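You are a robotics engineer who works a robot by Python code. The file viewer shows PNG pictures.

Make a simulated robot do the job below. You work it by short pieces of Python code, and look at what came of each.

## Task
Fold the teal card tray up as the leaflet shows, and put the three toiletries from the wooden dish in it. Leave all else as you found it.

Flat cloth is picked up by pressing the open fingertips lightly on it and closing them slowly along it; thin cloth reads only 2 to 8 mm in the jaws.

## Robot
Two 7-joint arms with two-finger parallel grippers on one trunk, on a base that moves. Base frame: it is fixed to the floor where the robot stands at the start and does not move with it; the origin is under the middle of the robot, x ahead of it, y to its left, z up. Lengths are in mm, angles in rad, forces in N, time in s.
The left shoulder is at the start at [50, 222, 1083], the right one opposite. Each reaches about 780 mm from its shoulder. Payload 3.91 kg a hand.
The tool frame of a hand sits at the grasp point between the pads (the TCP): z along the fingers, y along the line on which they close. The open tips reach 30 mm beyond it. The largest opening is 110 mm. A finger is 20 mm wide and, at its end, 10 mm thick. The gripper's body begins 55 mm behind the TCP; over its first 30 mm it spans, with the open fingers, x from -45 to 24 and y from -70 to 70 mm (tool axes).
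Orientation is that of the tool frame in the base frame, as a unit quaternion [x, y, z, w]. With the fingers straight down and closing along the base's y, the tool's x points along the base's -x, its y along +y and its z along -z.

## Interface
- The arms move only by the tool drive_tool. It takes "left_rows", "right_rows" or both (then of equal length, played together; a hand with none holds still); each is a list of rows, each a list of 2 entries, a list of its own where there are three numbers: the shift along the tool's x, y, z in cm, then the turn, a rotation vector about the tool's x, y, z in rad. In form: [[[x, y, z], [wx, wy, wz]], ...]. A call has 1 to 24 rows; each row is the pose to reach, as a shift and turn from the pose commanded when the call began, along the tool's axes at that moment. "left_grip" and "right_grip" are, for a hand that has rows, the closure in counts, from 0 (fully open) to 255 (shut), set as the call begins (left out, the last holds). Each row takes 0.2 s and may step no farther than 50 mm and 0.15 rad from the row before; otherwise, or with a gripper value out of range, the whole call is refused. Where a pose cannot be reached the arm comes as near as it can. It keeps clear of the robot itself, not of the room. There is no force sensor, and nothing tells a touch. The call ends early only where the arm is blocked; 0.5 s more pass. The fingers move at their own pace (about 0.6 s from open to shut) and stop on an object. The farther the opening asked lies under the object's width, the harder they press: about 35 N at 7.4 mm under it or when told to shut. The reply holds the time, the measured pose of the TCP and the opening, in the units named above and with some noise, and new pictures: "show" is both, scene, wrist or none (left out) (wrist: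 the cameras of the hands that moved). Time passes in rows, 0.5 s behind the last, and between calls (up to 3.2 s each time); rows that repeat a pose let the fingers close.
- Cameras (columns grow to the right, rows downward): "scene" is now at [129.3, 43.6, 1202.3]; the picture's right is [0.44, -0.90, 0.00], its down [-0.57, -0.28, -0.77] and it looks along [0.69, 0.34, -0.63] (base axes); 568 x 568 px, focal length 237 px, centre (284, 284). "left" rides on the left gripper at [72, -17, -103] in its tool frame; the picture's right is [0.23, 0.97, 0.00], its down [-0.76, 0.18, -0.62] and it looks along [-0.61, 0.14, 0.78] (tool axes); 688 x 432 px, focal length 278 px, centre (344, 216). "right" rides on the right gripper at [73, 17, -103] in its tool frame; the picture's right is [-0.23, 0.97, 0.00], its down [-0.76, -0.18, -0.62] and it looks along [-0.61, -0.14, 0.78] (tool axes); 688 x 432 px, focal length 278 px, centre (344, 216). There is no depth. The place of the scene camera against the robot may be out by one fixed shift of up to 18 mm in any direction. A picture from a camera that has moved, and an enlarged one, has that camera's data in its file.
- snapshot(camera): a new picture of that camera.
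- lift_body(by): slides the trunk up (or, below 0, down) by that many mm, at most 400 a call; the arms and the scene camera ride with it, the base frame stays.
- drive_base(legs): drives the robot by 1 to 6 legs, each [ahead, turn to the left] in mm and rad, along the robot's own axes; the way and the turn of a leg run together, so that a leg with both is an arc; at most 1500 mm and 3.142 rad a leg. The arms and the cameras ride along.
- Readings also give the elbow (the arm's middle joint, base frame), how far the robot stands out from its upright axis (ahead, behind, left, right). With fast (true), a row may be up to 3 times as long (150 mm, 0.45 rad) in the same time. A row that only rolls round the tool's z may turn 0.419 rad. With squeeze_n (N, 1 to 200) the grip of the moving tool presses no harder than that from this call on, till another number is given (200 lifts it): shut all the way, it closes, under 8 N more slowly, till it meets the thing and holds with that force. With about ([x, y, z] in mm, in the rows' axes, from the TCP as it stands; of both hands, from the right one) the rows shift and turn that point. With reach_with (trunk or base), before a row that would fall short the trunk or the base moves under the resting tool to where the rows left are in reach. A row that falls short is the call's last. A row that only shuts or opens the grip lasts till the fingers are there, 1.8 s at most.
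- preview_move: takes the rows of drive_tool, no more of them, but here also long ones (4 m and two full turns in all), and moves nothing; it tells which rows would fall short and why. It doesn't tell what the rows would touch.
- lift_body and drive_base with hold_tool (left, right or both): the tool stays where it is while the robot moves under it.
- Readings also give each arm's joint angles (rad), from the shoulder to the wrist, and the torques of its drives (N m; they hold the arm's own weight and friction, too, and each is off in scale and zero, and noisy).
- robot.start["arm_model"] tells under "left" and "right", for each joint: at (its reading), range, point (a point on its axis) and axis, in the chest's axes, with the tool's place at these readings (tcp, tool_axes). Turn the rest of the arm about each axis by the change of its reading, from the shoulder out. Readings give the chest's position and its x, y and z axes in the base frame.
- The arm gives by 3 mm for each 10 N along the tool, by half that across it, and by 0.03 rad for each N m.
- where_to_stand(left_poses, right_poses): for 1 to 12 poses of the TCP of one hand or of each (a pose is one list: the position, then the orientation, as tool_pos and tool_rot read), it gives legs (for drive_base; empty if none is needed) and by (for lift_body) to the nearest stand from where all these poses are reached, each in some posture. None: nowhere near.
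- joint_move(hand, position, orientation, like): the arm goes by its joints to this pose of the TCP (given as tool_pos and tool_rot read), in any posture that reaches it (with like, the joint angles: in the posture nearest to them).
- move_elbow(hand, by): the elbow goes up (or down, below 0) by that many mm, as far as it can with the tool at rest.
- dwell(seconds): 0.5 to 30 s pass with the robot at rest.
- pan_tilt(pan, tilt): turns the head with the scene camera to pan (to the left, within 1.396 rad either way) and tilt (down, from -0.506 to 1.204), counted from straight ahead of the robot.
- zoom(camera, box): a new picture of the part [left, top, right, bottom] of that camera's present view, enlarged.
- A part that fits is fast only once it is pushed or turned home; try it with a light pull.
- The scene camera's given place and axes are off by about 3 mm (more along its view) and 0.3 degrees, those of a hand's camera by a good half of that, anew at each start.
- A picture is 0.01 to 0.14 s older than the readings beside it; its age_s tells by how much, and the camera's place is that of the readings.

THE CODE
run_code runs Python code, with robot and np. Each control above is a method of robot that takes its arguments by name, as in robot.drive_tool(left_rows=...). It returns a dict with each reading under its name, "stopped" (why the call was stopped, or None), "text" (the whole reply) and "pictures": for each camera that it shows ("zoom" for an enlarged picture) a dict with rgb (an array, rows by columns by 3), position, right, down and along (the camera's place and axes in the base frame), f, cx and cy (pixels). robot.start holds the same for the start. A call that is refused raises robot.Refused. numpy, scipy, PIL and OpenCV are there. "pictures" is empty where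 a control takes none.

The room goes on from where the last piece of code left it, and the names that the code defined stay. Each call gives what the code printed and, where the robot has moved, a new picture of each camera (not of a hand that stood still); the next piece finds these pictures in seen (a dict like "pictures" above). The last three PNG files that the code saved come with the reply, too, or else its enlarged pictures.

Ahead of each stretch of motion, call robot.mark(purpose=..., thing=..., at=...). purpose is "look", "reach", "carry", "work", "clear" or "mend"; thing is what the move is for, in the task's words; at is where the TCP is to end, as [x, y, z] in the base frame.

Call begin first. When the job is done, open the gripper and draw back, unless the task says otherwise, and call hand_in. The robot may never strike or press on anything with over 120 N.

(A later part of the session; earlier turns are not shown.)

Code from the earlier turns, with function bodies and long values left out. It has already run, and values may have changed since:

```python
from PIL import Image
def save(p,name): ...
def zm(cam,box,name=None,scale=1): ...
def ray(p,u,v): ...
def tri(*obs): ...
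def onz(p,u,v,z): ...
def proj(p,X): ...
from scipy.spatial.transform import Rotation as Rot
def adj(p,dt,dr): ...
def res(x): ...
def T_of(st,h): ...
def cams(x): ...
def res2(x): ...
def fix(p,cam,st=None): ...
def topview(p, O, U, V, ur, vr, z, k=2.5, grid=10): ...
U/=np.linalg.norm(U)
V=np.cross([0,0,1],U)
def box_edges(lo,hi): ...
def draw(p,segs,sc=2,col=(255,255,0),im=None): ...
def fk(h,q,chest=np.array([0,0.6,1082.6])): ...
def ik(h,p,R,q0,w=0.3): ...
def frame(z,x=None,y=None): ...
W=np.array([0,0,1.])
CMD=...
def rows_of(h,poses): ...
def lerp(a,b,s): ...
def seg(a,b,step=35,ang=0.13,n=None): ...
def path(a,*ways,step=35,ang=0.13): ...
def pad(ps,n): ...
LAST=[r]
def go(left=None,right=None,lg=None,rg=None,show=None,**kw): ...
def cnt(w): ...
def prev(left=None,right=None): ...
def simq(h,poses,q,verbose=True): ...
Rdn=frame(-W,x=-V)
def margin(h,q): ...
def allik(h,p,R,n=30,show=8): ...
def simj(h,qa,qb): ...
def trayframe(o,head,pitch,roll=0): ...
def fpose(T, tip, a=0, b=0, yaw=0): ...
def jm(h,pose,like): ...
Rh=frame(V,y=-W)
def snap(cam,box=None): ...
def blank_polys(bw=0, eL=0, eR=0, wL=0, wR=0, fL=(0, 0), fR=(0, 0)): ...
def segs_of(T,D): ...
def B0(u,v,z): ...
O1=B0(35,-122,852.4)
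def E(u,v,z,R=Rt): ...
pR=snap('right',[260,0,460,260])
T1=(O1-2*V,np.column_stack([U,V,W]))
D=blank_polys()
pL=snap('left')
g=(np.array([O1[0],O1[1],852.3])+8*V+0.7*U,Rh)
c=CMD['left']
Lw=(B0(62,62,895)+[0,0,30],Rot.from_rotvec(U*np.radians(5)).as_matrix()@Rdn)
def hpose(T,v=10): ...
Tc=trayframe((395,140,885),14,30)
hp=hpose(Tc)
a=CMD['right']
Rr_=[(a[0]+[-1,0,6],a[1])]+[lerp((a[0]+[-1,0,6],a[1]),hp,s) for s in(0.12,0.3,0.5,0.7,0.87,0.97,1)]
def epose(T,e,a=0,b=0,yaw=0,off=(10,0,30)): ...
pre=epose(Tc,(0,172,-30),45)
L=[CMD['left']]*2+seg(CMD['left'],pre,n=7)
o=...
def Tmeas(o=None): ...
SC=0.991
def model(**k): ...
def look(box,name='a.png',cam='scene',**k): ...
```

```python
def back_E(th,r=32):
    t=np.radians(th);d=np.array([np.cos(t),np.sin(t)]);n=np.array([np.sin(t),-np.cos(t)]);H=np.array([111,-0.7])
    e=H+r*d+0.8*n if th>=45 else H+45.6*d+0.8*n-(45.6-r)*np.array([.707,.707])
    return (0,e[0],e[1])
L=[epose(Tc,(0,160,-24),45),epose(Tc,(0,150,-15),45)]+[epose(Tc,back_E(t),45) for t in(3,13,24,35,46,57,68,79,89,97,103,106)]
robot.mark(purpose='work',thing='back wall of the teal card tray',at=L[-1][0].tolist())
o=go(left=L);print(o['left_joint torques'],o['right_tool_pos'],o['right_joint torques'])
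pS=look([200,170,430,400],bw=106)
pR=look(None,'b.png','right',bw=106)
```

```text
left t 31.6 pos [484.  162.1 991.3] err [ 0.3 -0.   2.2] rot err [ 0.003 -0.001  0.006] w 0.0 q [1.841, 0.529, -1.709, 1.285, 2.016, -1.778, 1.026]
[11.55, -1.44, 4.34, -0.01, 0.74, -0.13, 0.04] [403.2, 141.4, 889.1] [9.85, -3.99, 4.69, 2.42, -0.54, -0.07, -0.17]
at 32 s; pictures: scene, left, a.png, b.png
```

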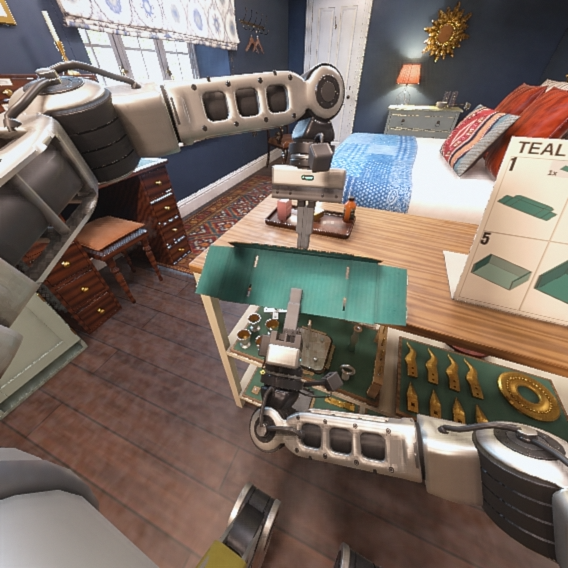

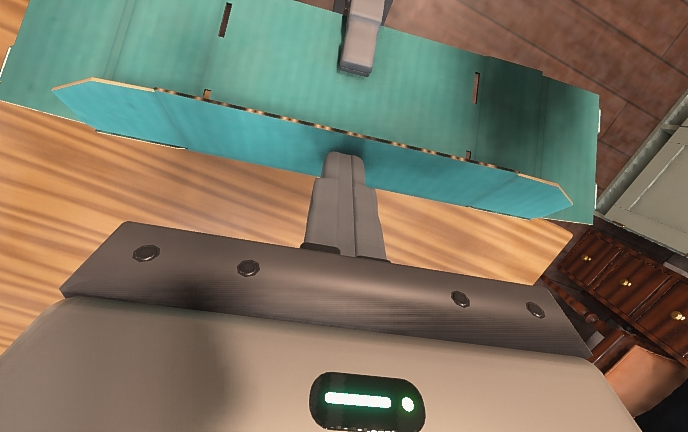

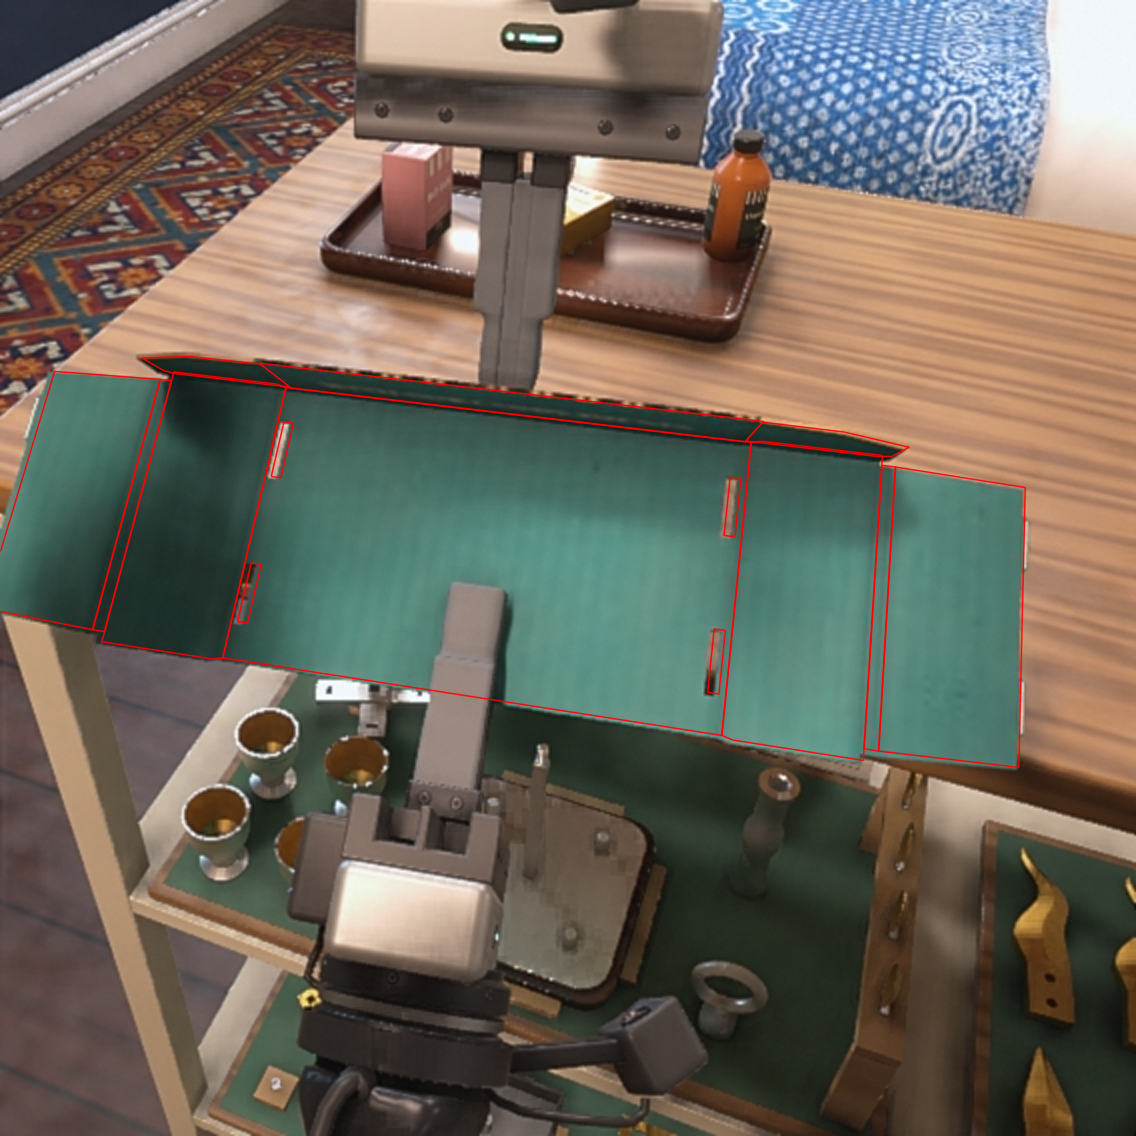

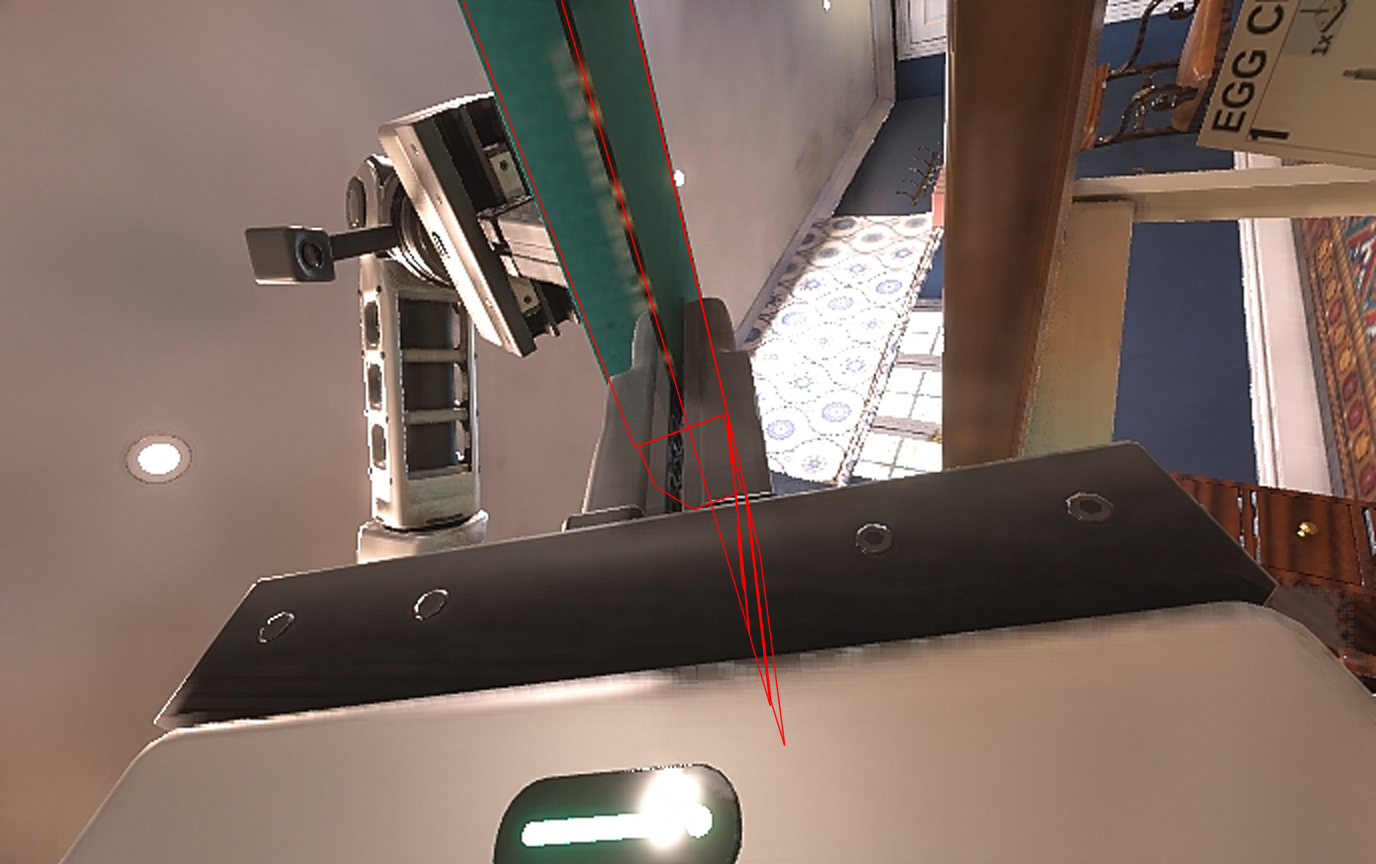

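```python
L=[epose(Tc,back_E(t),45) for t in(98,86,73,62)]
robot.mark(purpose='clear',thing='back wall of the teal card tray',at=L[-1][0].tolist())
o=go(left=L)
pS=look([200,170,430,400],bw=80)
pL=look(None,'b.png','left',bw=80)
```

```text
left t 33.0 pos [506.1 166.2 999. ] err [ 0.9 -1.3  0.7] rot err [0.    0.001 0.002] w 0.0 q [1.852, 0.468, -1.731, 1.134, 2.023, -1.808, 0.937]
at 33 s; pictures: scene, left, a.png, b.png
```

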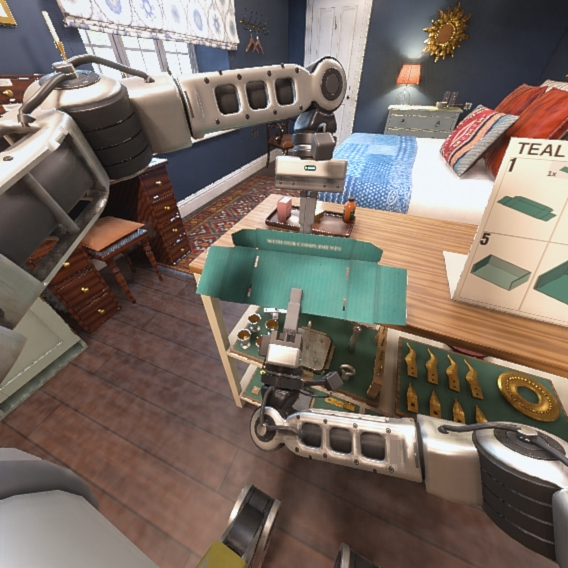

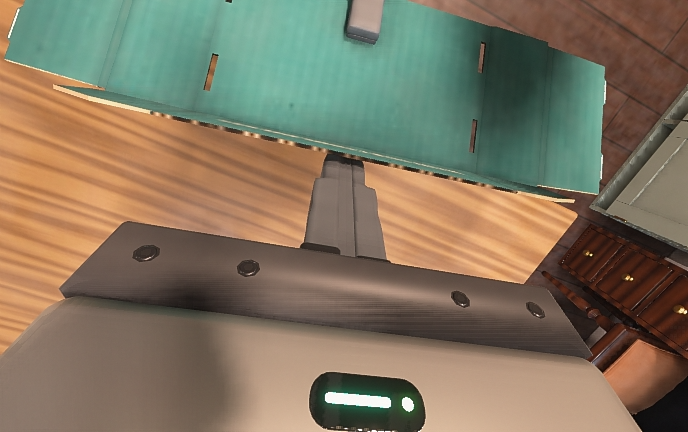

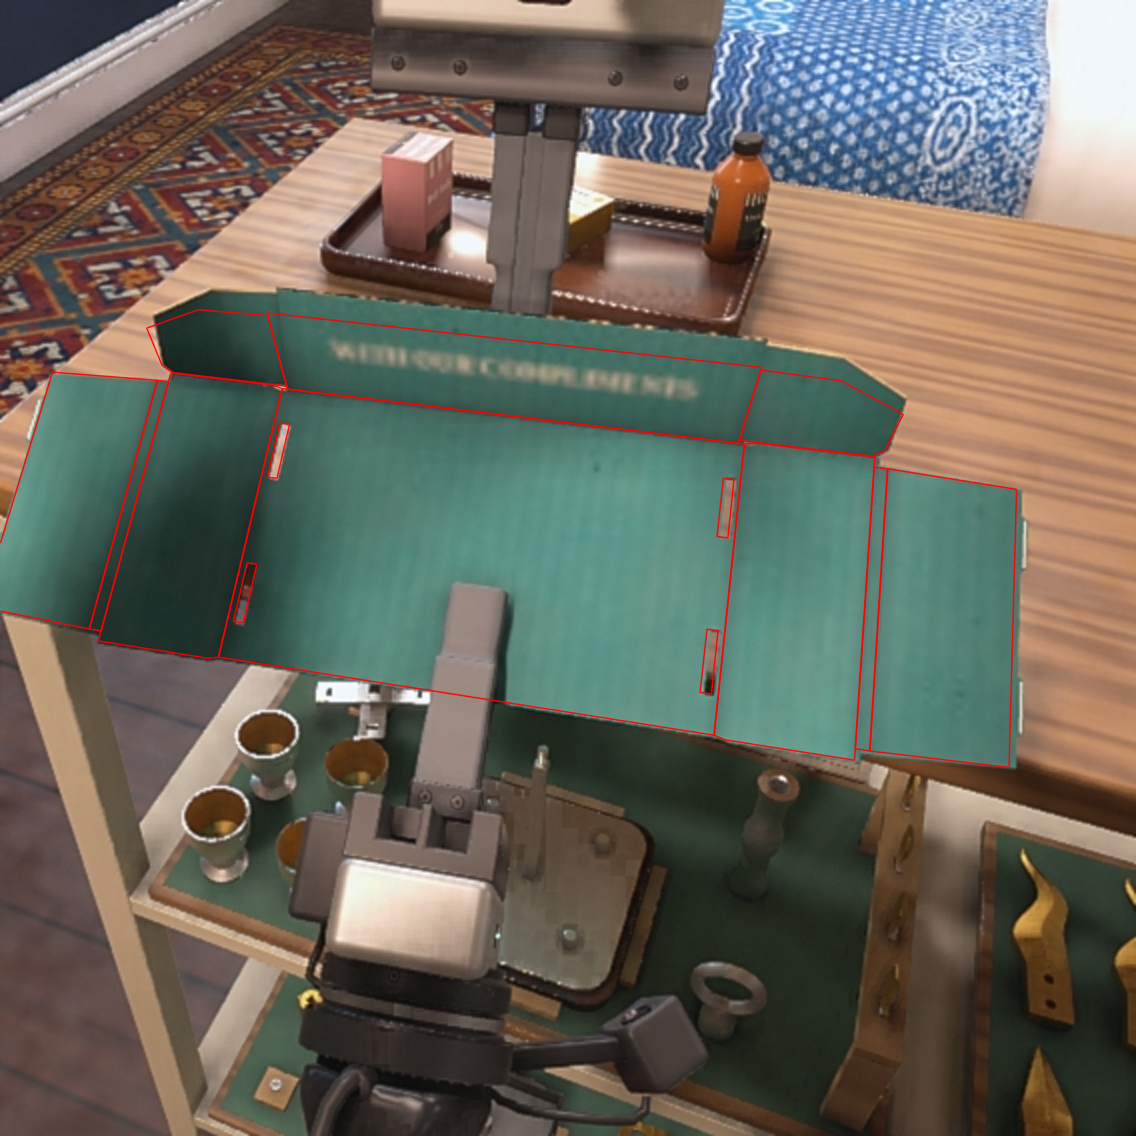

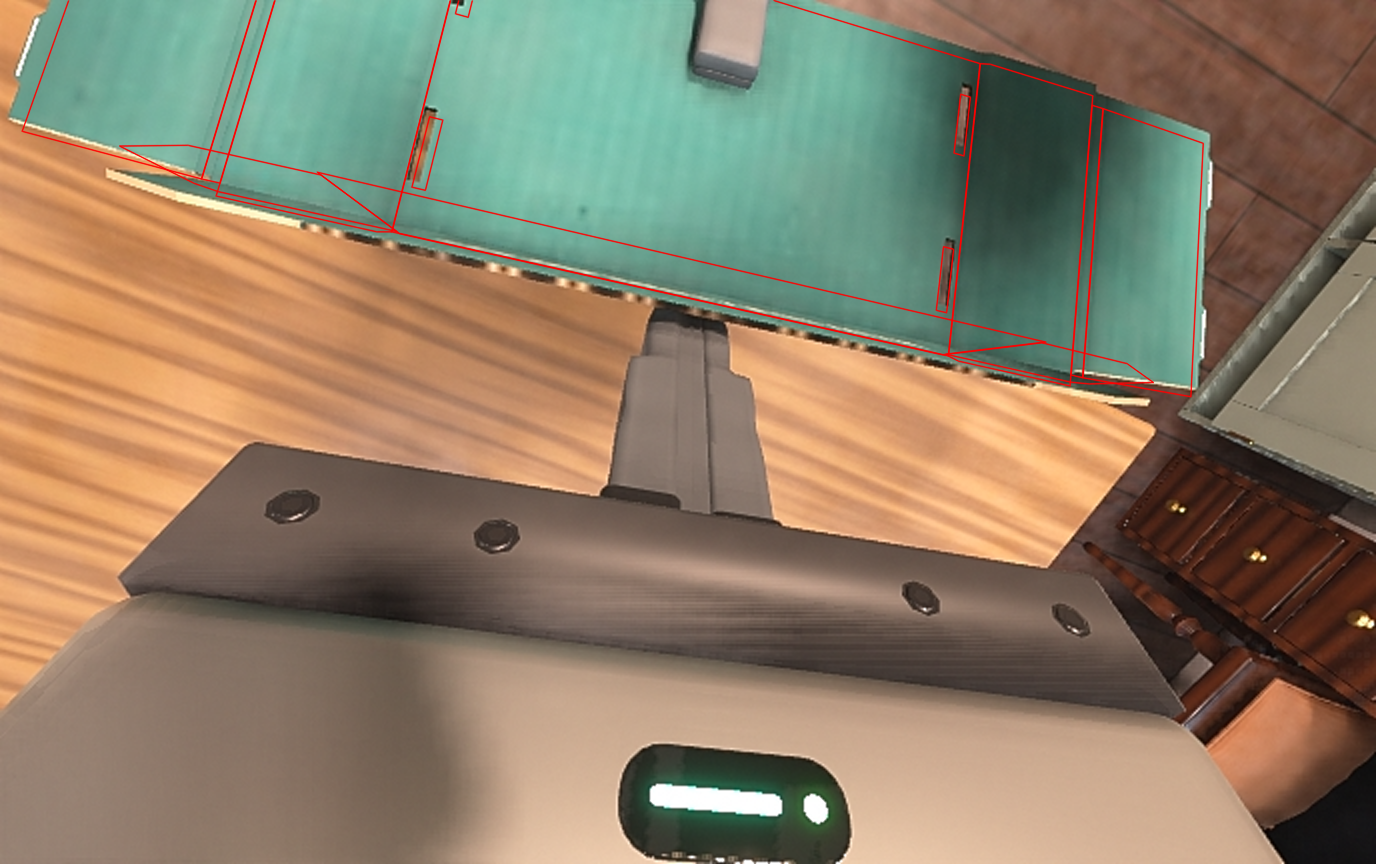

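```python
def totray(X,T=None):
    T=T or Tmeas();return T[1].T@(np.array(X)-T[0])
def fit_angle(p,uv,key,poly,idx,sc=2,rng_=(0,180),**k):
    best=None
    for a in np.arange(*rng_,0.5):
        kk=dict(k);kk[key]=a;T=Tmeas();X=T[0]+T[1]@model(**kk)[poly][idx]
        e=np.linalg.norm(proj(p,X)*sc-np.array(uv))
        if best is None or e<best[1]:best=(a,round(e,1))
    return best
print(fit_angle(pS,(278,289),'bw','back',3),fit_angle(pS,(766,339),'bw','back',2))
p,R=T_of(LAST[0],'left');e=totray(p+R@[10,0,30]);print(e,np.degrees(np.arctan2(e[2]+0.7,e[1]-111)))
p4=snap('left',[290,120,400,190]);Image.fromarray(p4['rgb']).resize((1376,864)).save('a.png')
```

```text
(np.float64(63.0), np.float64(0.9)) (np.float64(61.5), np.float64(3.2))
[  2.75039994 127.39571501  28.14612608] 60.38673513156844
at 33 s; pictures: a.png
```

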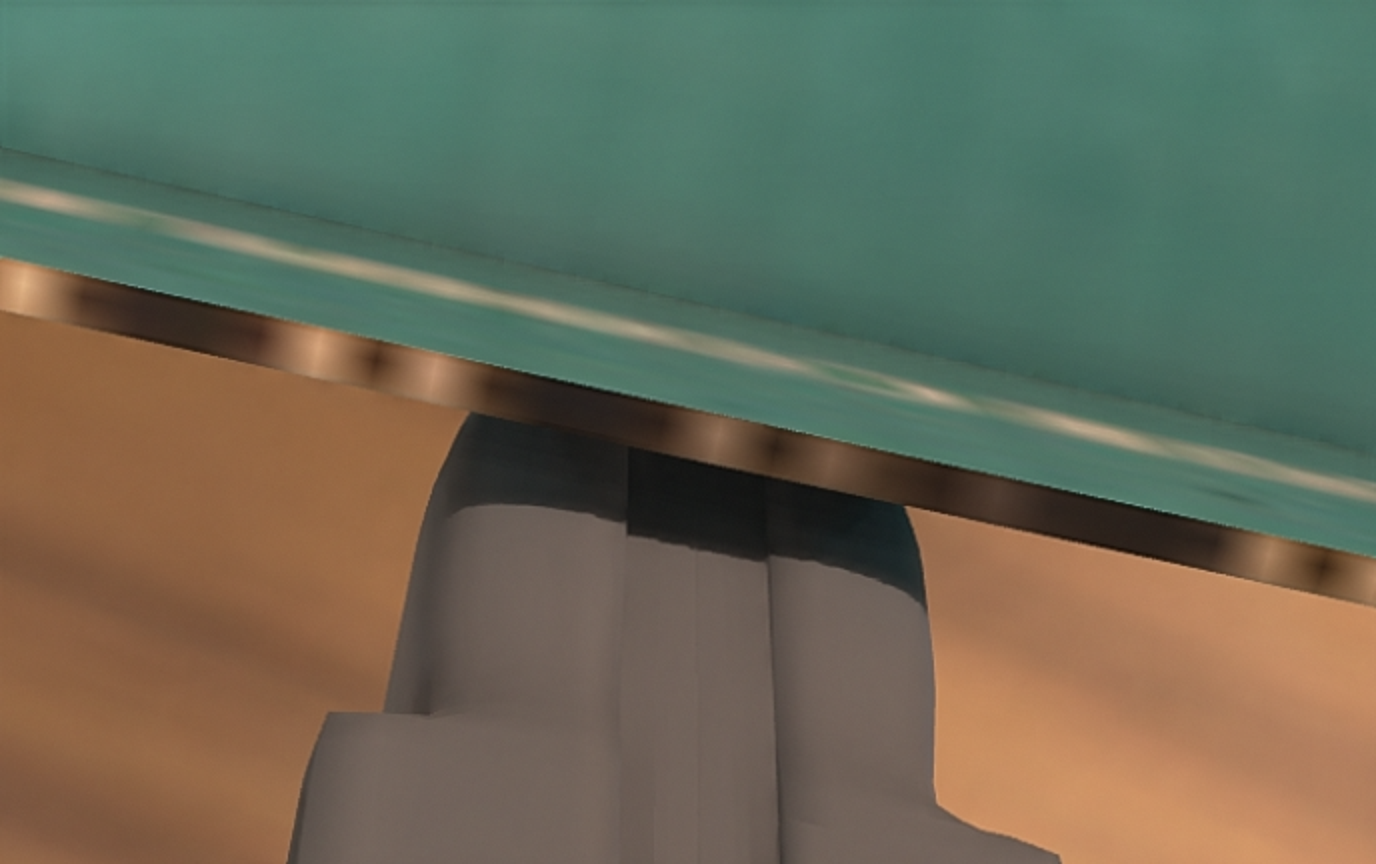

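```python
L=[epose(Tc,back_E(t),45) for t in(50,36,24)]
robot.mark(purpose='clear',thing='back wall of the teal card tray',at=L[-1][0].tolist())
o=go(left=L)
pS=look([200,170,430,400],bw=45)
pL=look(None,'b.png','left',bw=45)
```

```text
left t 34.0 pos [528.6 173.9 989.2] err [-0.1  0.6 -0.4] rot err [0.    0.001 0.002] w 0.0 q [1.817, 0.405, -1.737, 0.976, 1.99, -1.824, 0.84]
at 34 s; pictures: scene, left, a.png, b.png
```

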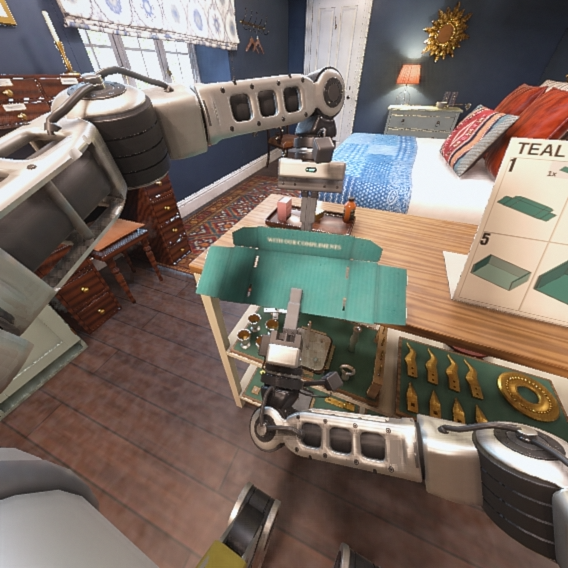

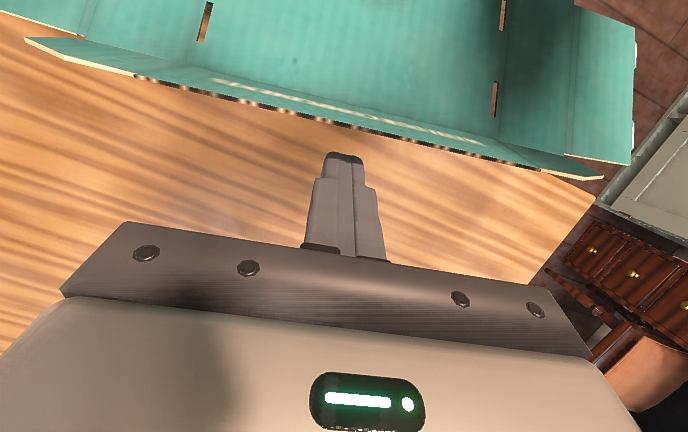

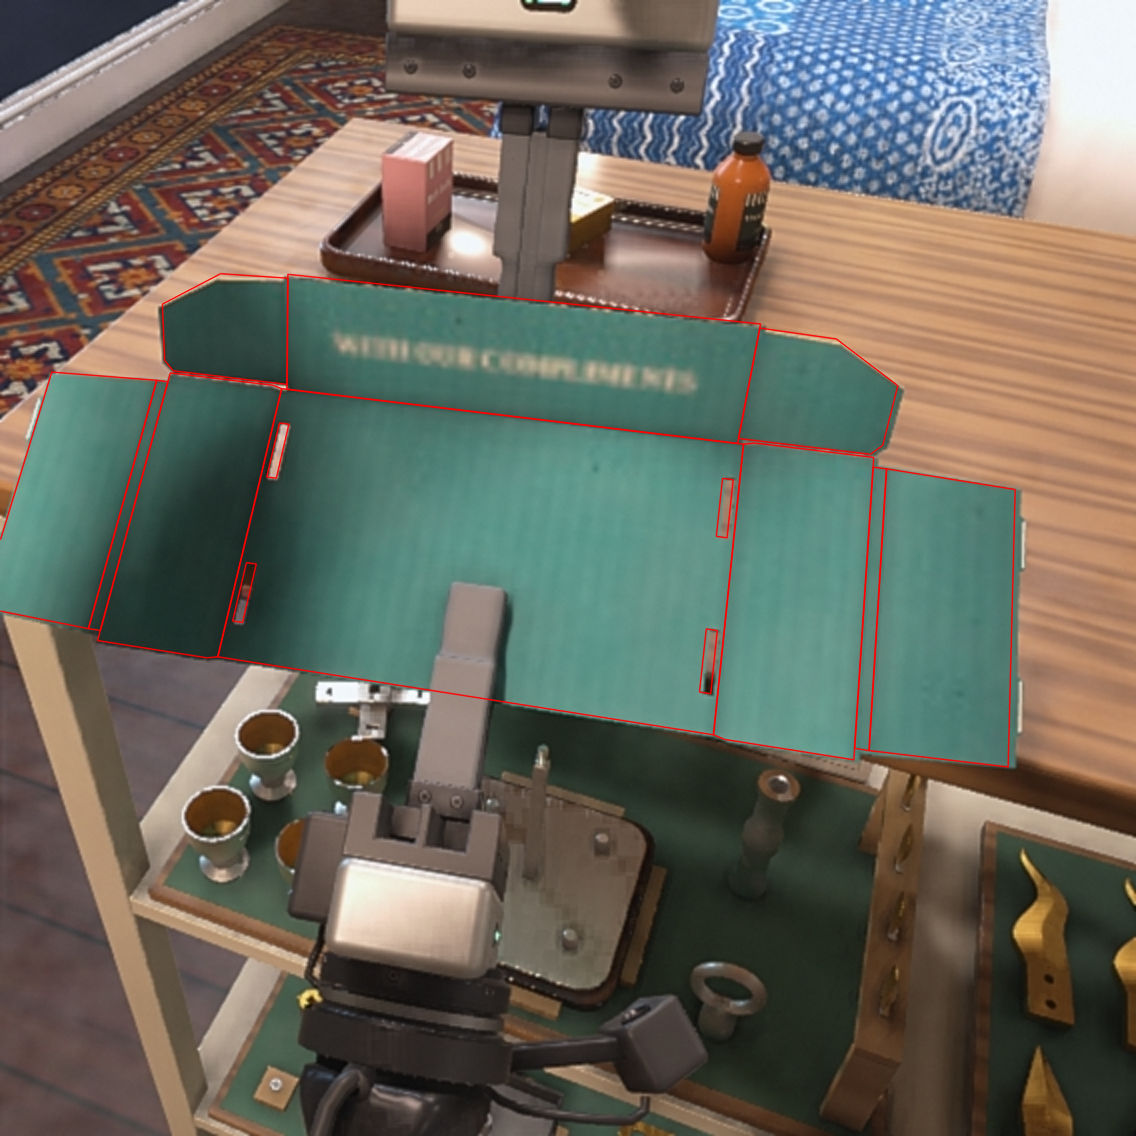

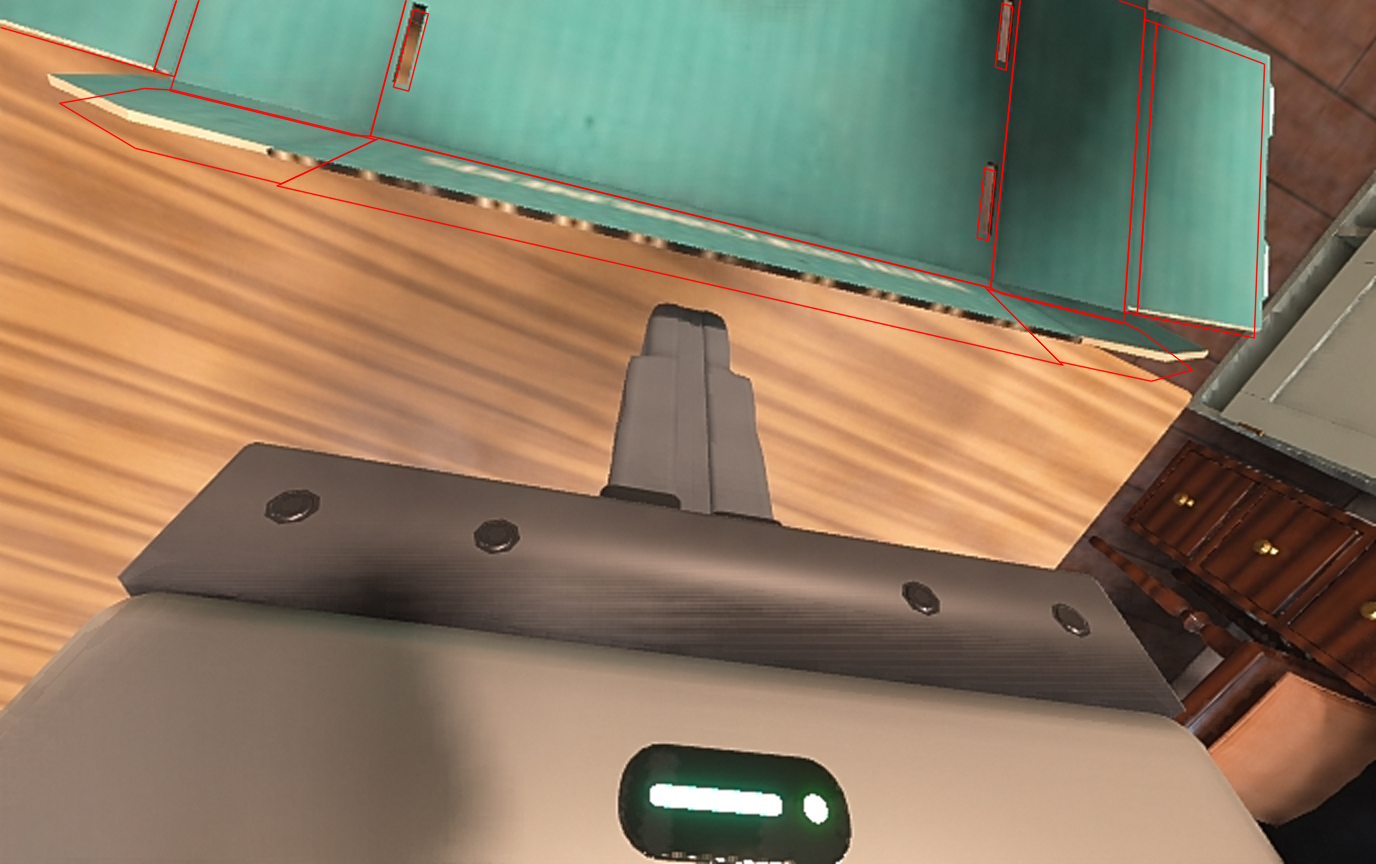

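```python
print(fit_angle(pS,(287,276),'bw','back',3),fit_angle(pS,(762,325),'bw','back',2))
print(fit_angle(pL,(270,148),'bw','back',2),fit_angle(pL,(1080,338),'bw','back',3))
X=tri((pS,287/2,276/2),(pL,1080/2,338/2));Y=tri((pS,762/2,325/2),(pL,270/2,148/2))
for Z in(X,Y):
    e=totray(Z[0]);print(e.round(1),Z[1],np.degrees(np.arctan2(e[2],e[1]-111)))
pR=look([200,0,450,250],'b.png','right',bw=52)
pS=look([225,210,385,300],bw=52)
```

```text
(np.float64(47.0), np.float64(0.8)) (np.float64(47.0), np.float64(1.1))
(np.float64(53.5), np.float64(1.1)) (np.float64(54.0), np.float64(0.9))
[-85.7 138.7  38.7] [0.1, 0.1] 54.45935565540625
[ 87.1 139.   38.4] [0.3, 0.3] 53.94381476580787
at 34 s; pictures: b.png, a.png
```

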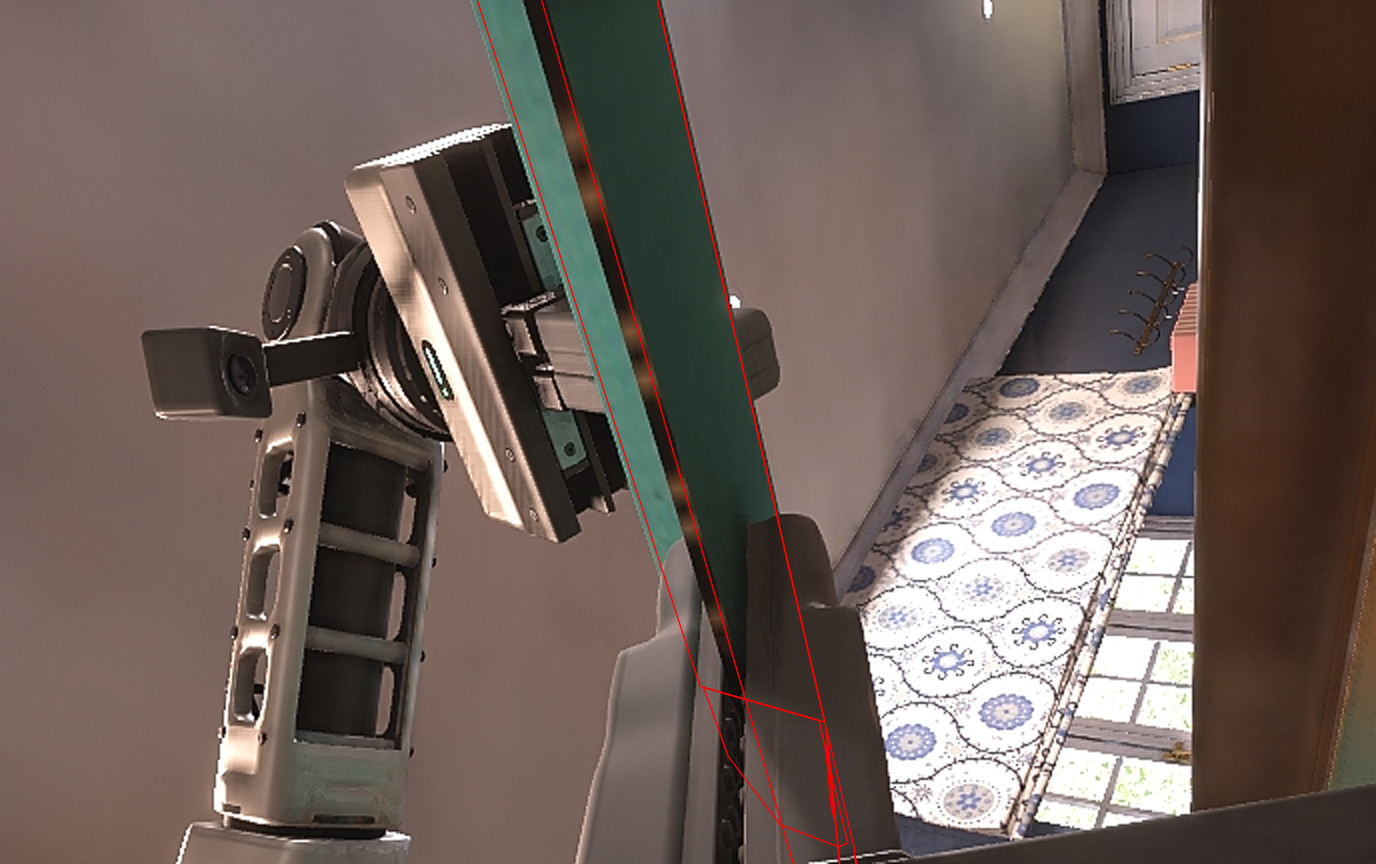

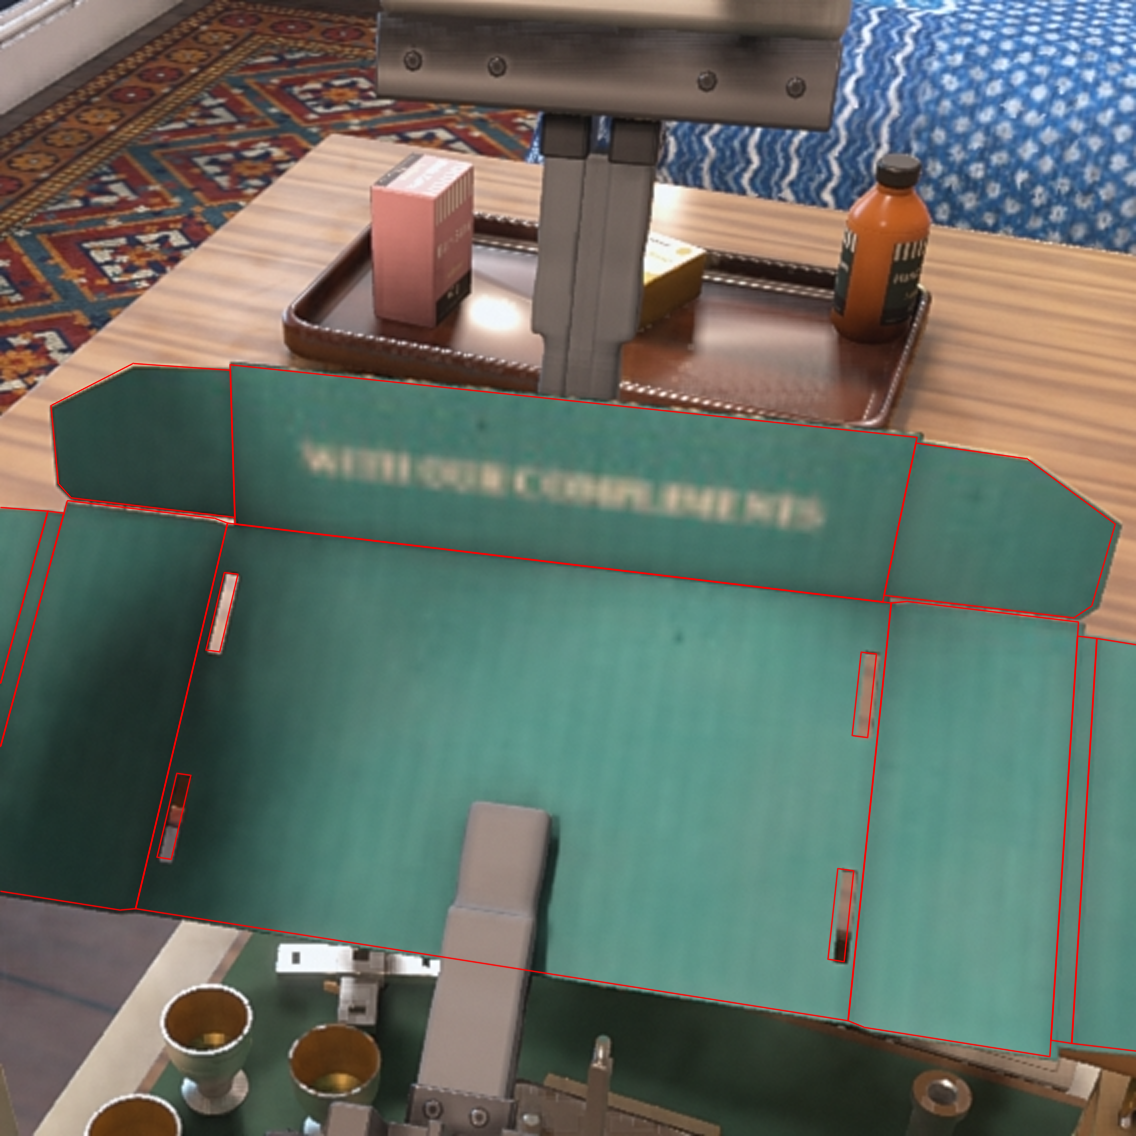

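```python
def aa(t): return float(np.interp(t,[70,145,178],[45,20,-5]))
L=[epose(Tc,back_E(t),aa(t)) for t in(40,58,76,94,110,124,135,142,145)]
robot.mark(purpose='work',thing='back wall of the teal card tray',at=L[-1][0].tolist())
o=go(left=L);print(o['left_joint torques'],o['right_tool_pos'],o['right_joint torques'])
pS=look([200,170,430,400],bw=145)
pL=look(None,'b.png','left',bw=145)
```

```text
left t 36.1 pos [464.1 156.6 976.7] err [ 1.8 -0.2  1.9] rot err [-0.    -0.007 -0.003] w 0.0 q [1.932, 0.684, -1.77, 1.803, 1.672, -1.497, 1.339]
[9.3, -0.38, 3.51, -0.39, 0.19, 0.2, 0.01] [403.1, 143.1, 887.5] [10.95, -4.92, 5.46, 3.1, -1.57, -0.25, -0.15]
at 36 s; pictures: scene, left, a.png, b.png
```

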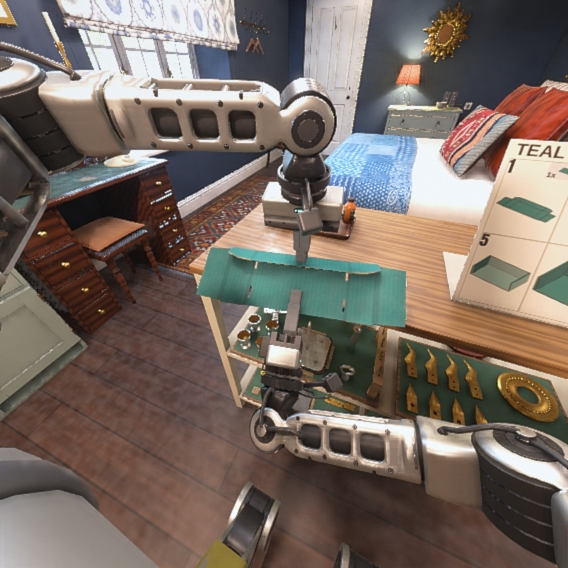

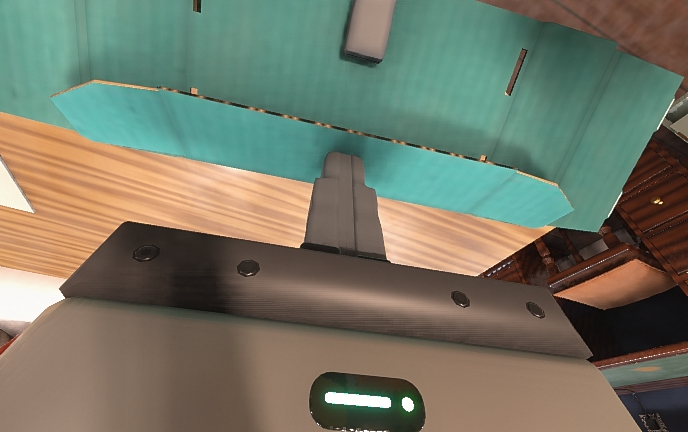

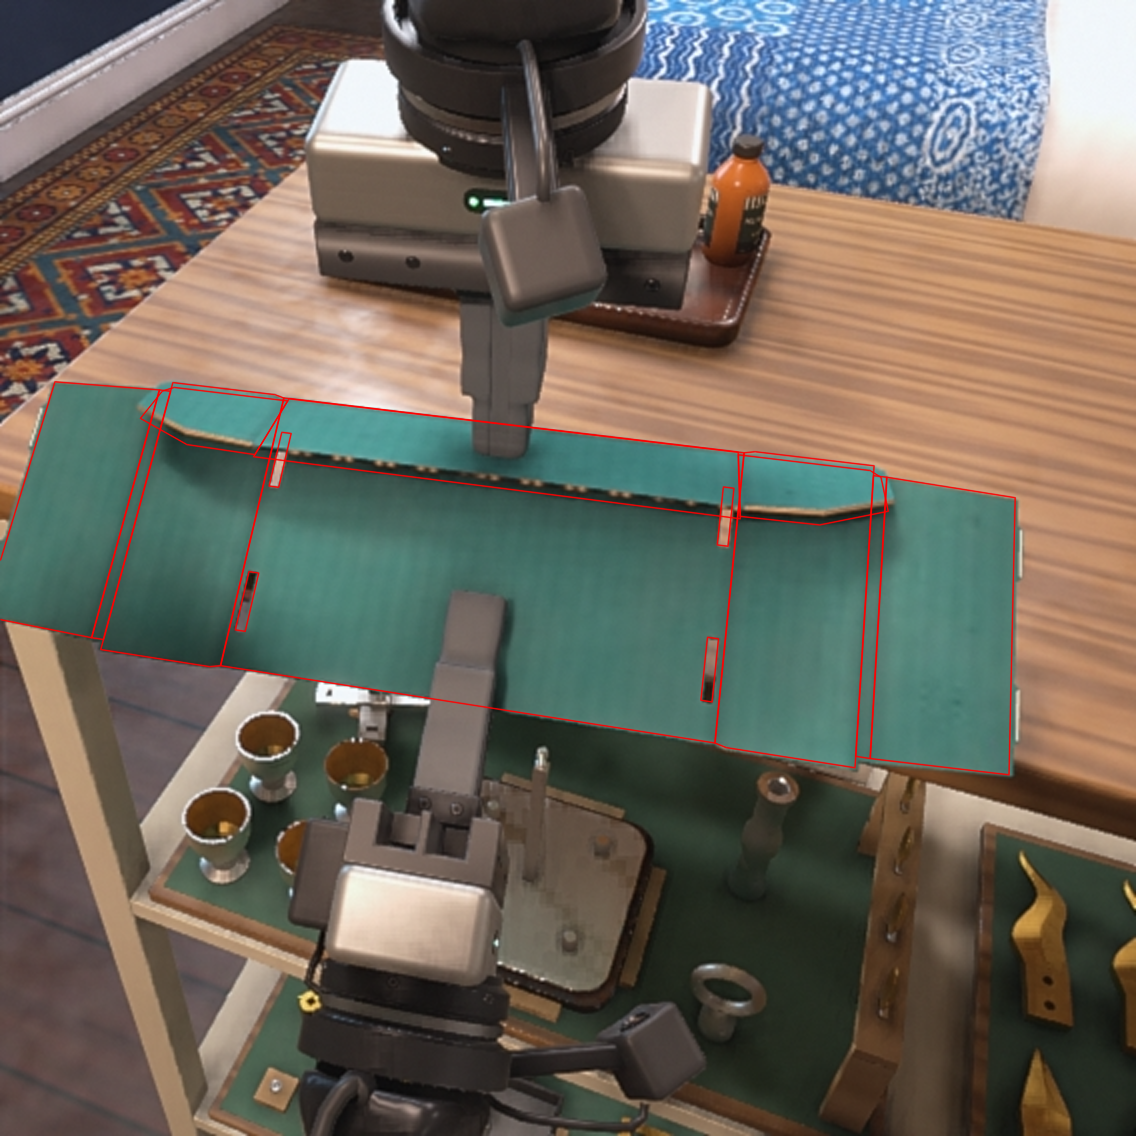

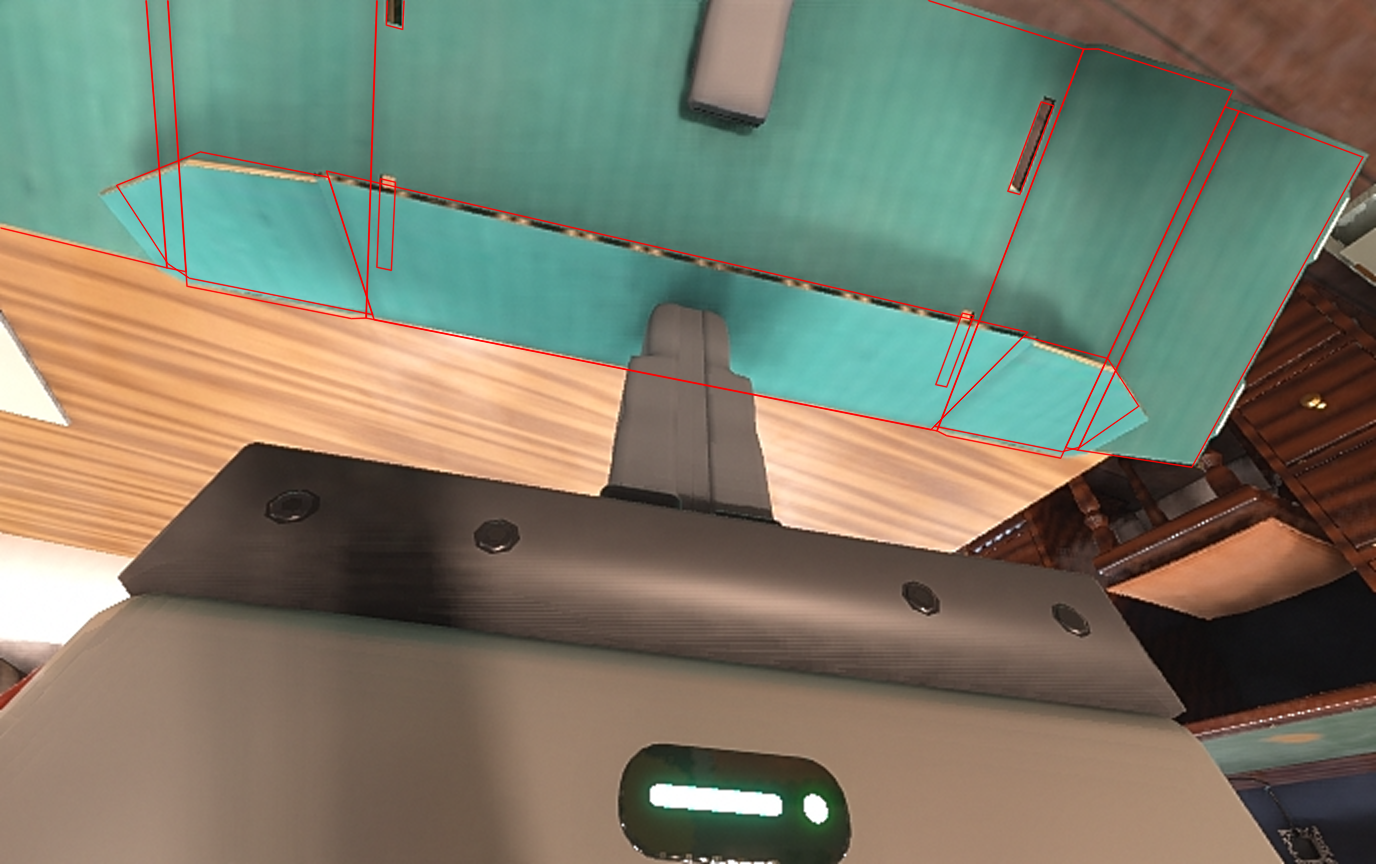

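```python
L=[epose(Tc,back_E(t,33),20) for t in(134,116,98,82,68)]
robot.mark(purpose='clear',thing='back wall of the teal card tray',at=L[-1][0].tolist())
o=go(left=L);print(o['left_joint torques'],o['right_tool_pos'],o['right_joint torques'])
pS=look([200,170,430,400],bw=85)
pL=look(None,'b.png','left',bw=85)
```

```text
left t 37.8 pos [ 488.6  162.8 1003.8] err [-0.8 -0.7 -0.2] rot err [-0.001 -0.003 -0.003] w 0.0 q [1.948, 0.646, -1.737, 1.658, 1.709, -1.552, 1.232]
[10.72, -0.2, 4.74, -1.71, -0.24, 0.24, -0.08] [403.5, 142.8, 889.5] [9.3, -3.35, 3.94, 2.59, -0.7, -0.25, -0.16]
at 38 s; pictures: scene, left, a.png, b.png
```

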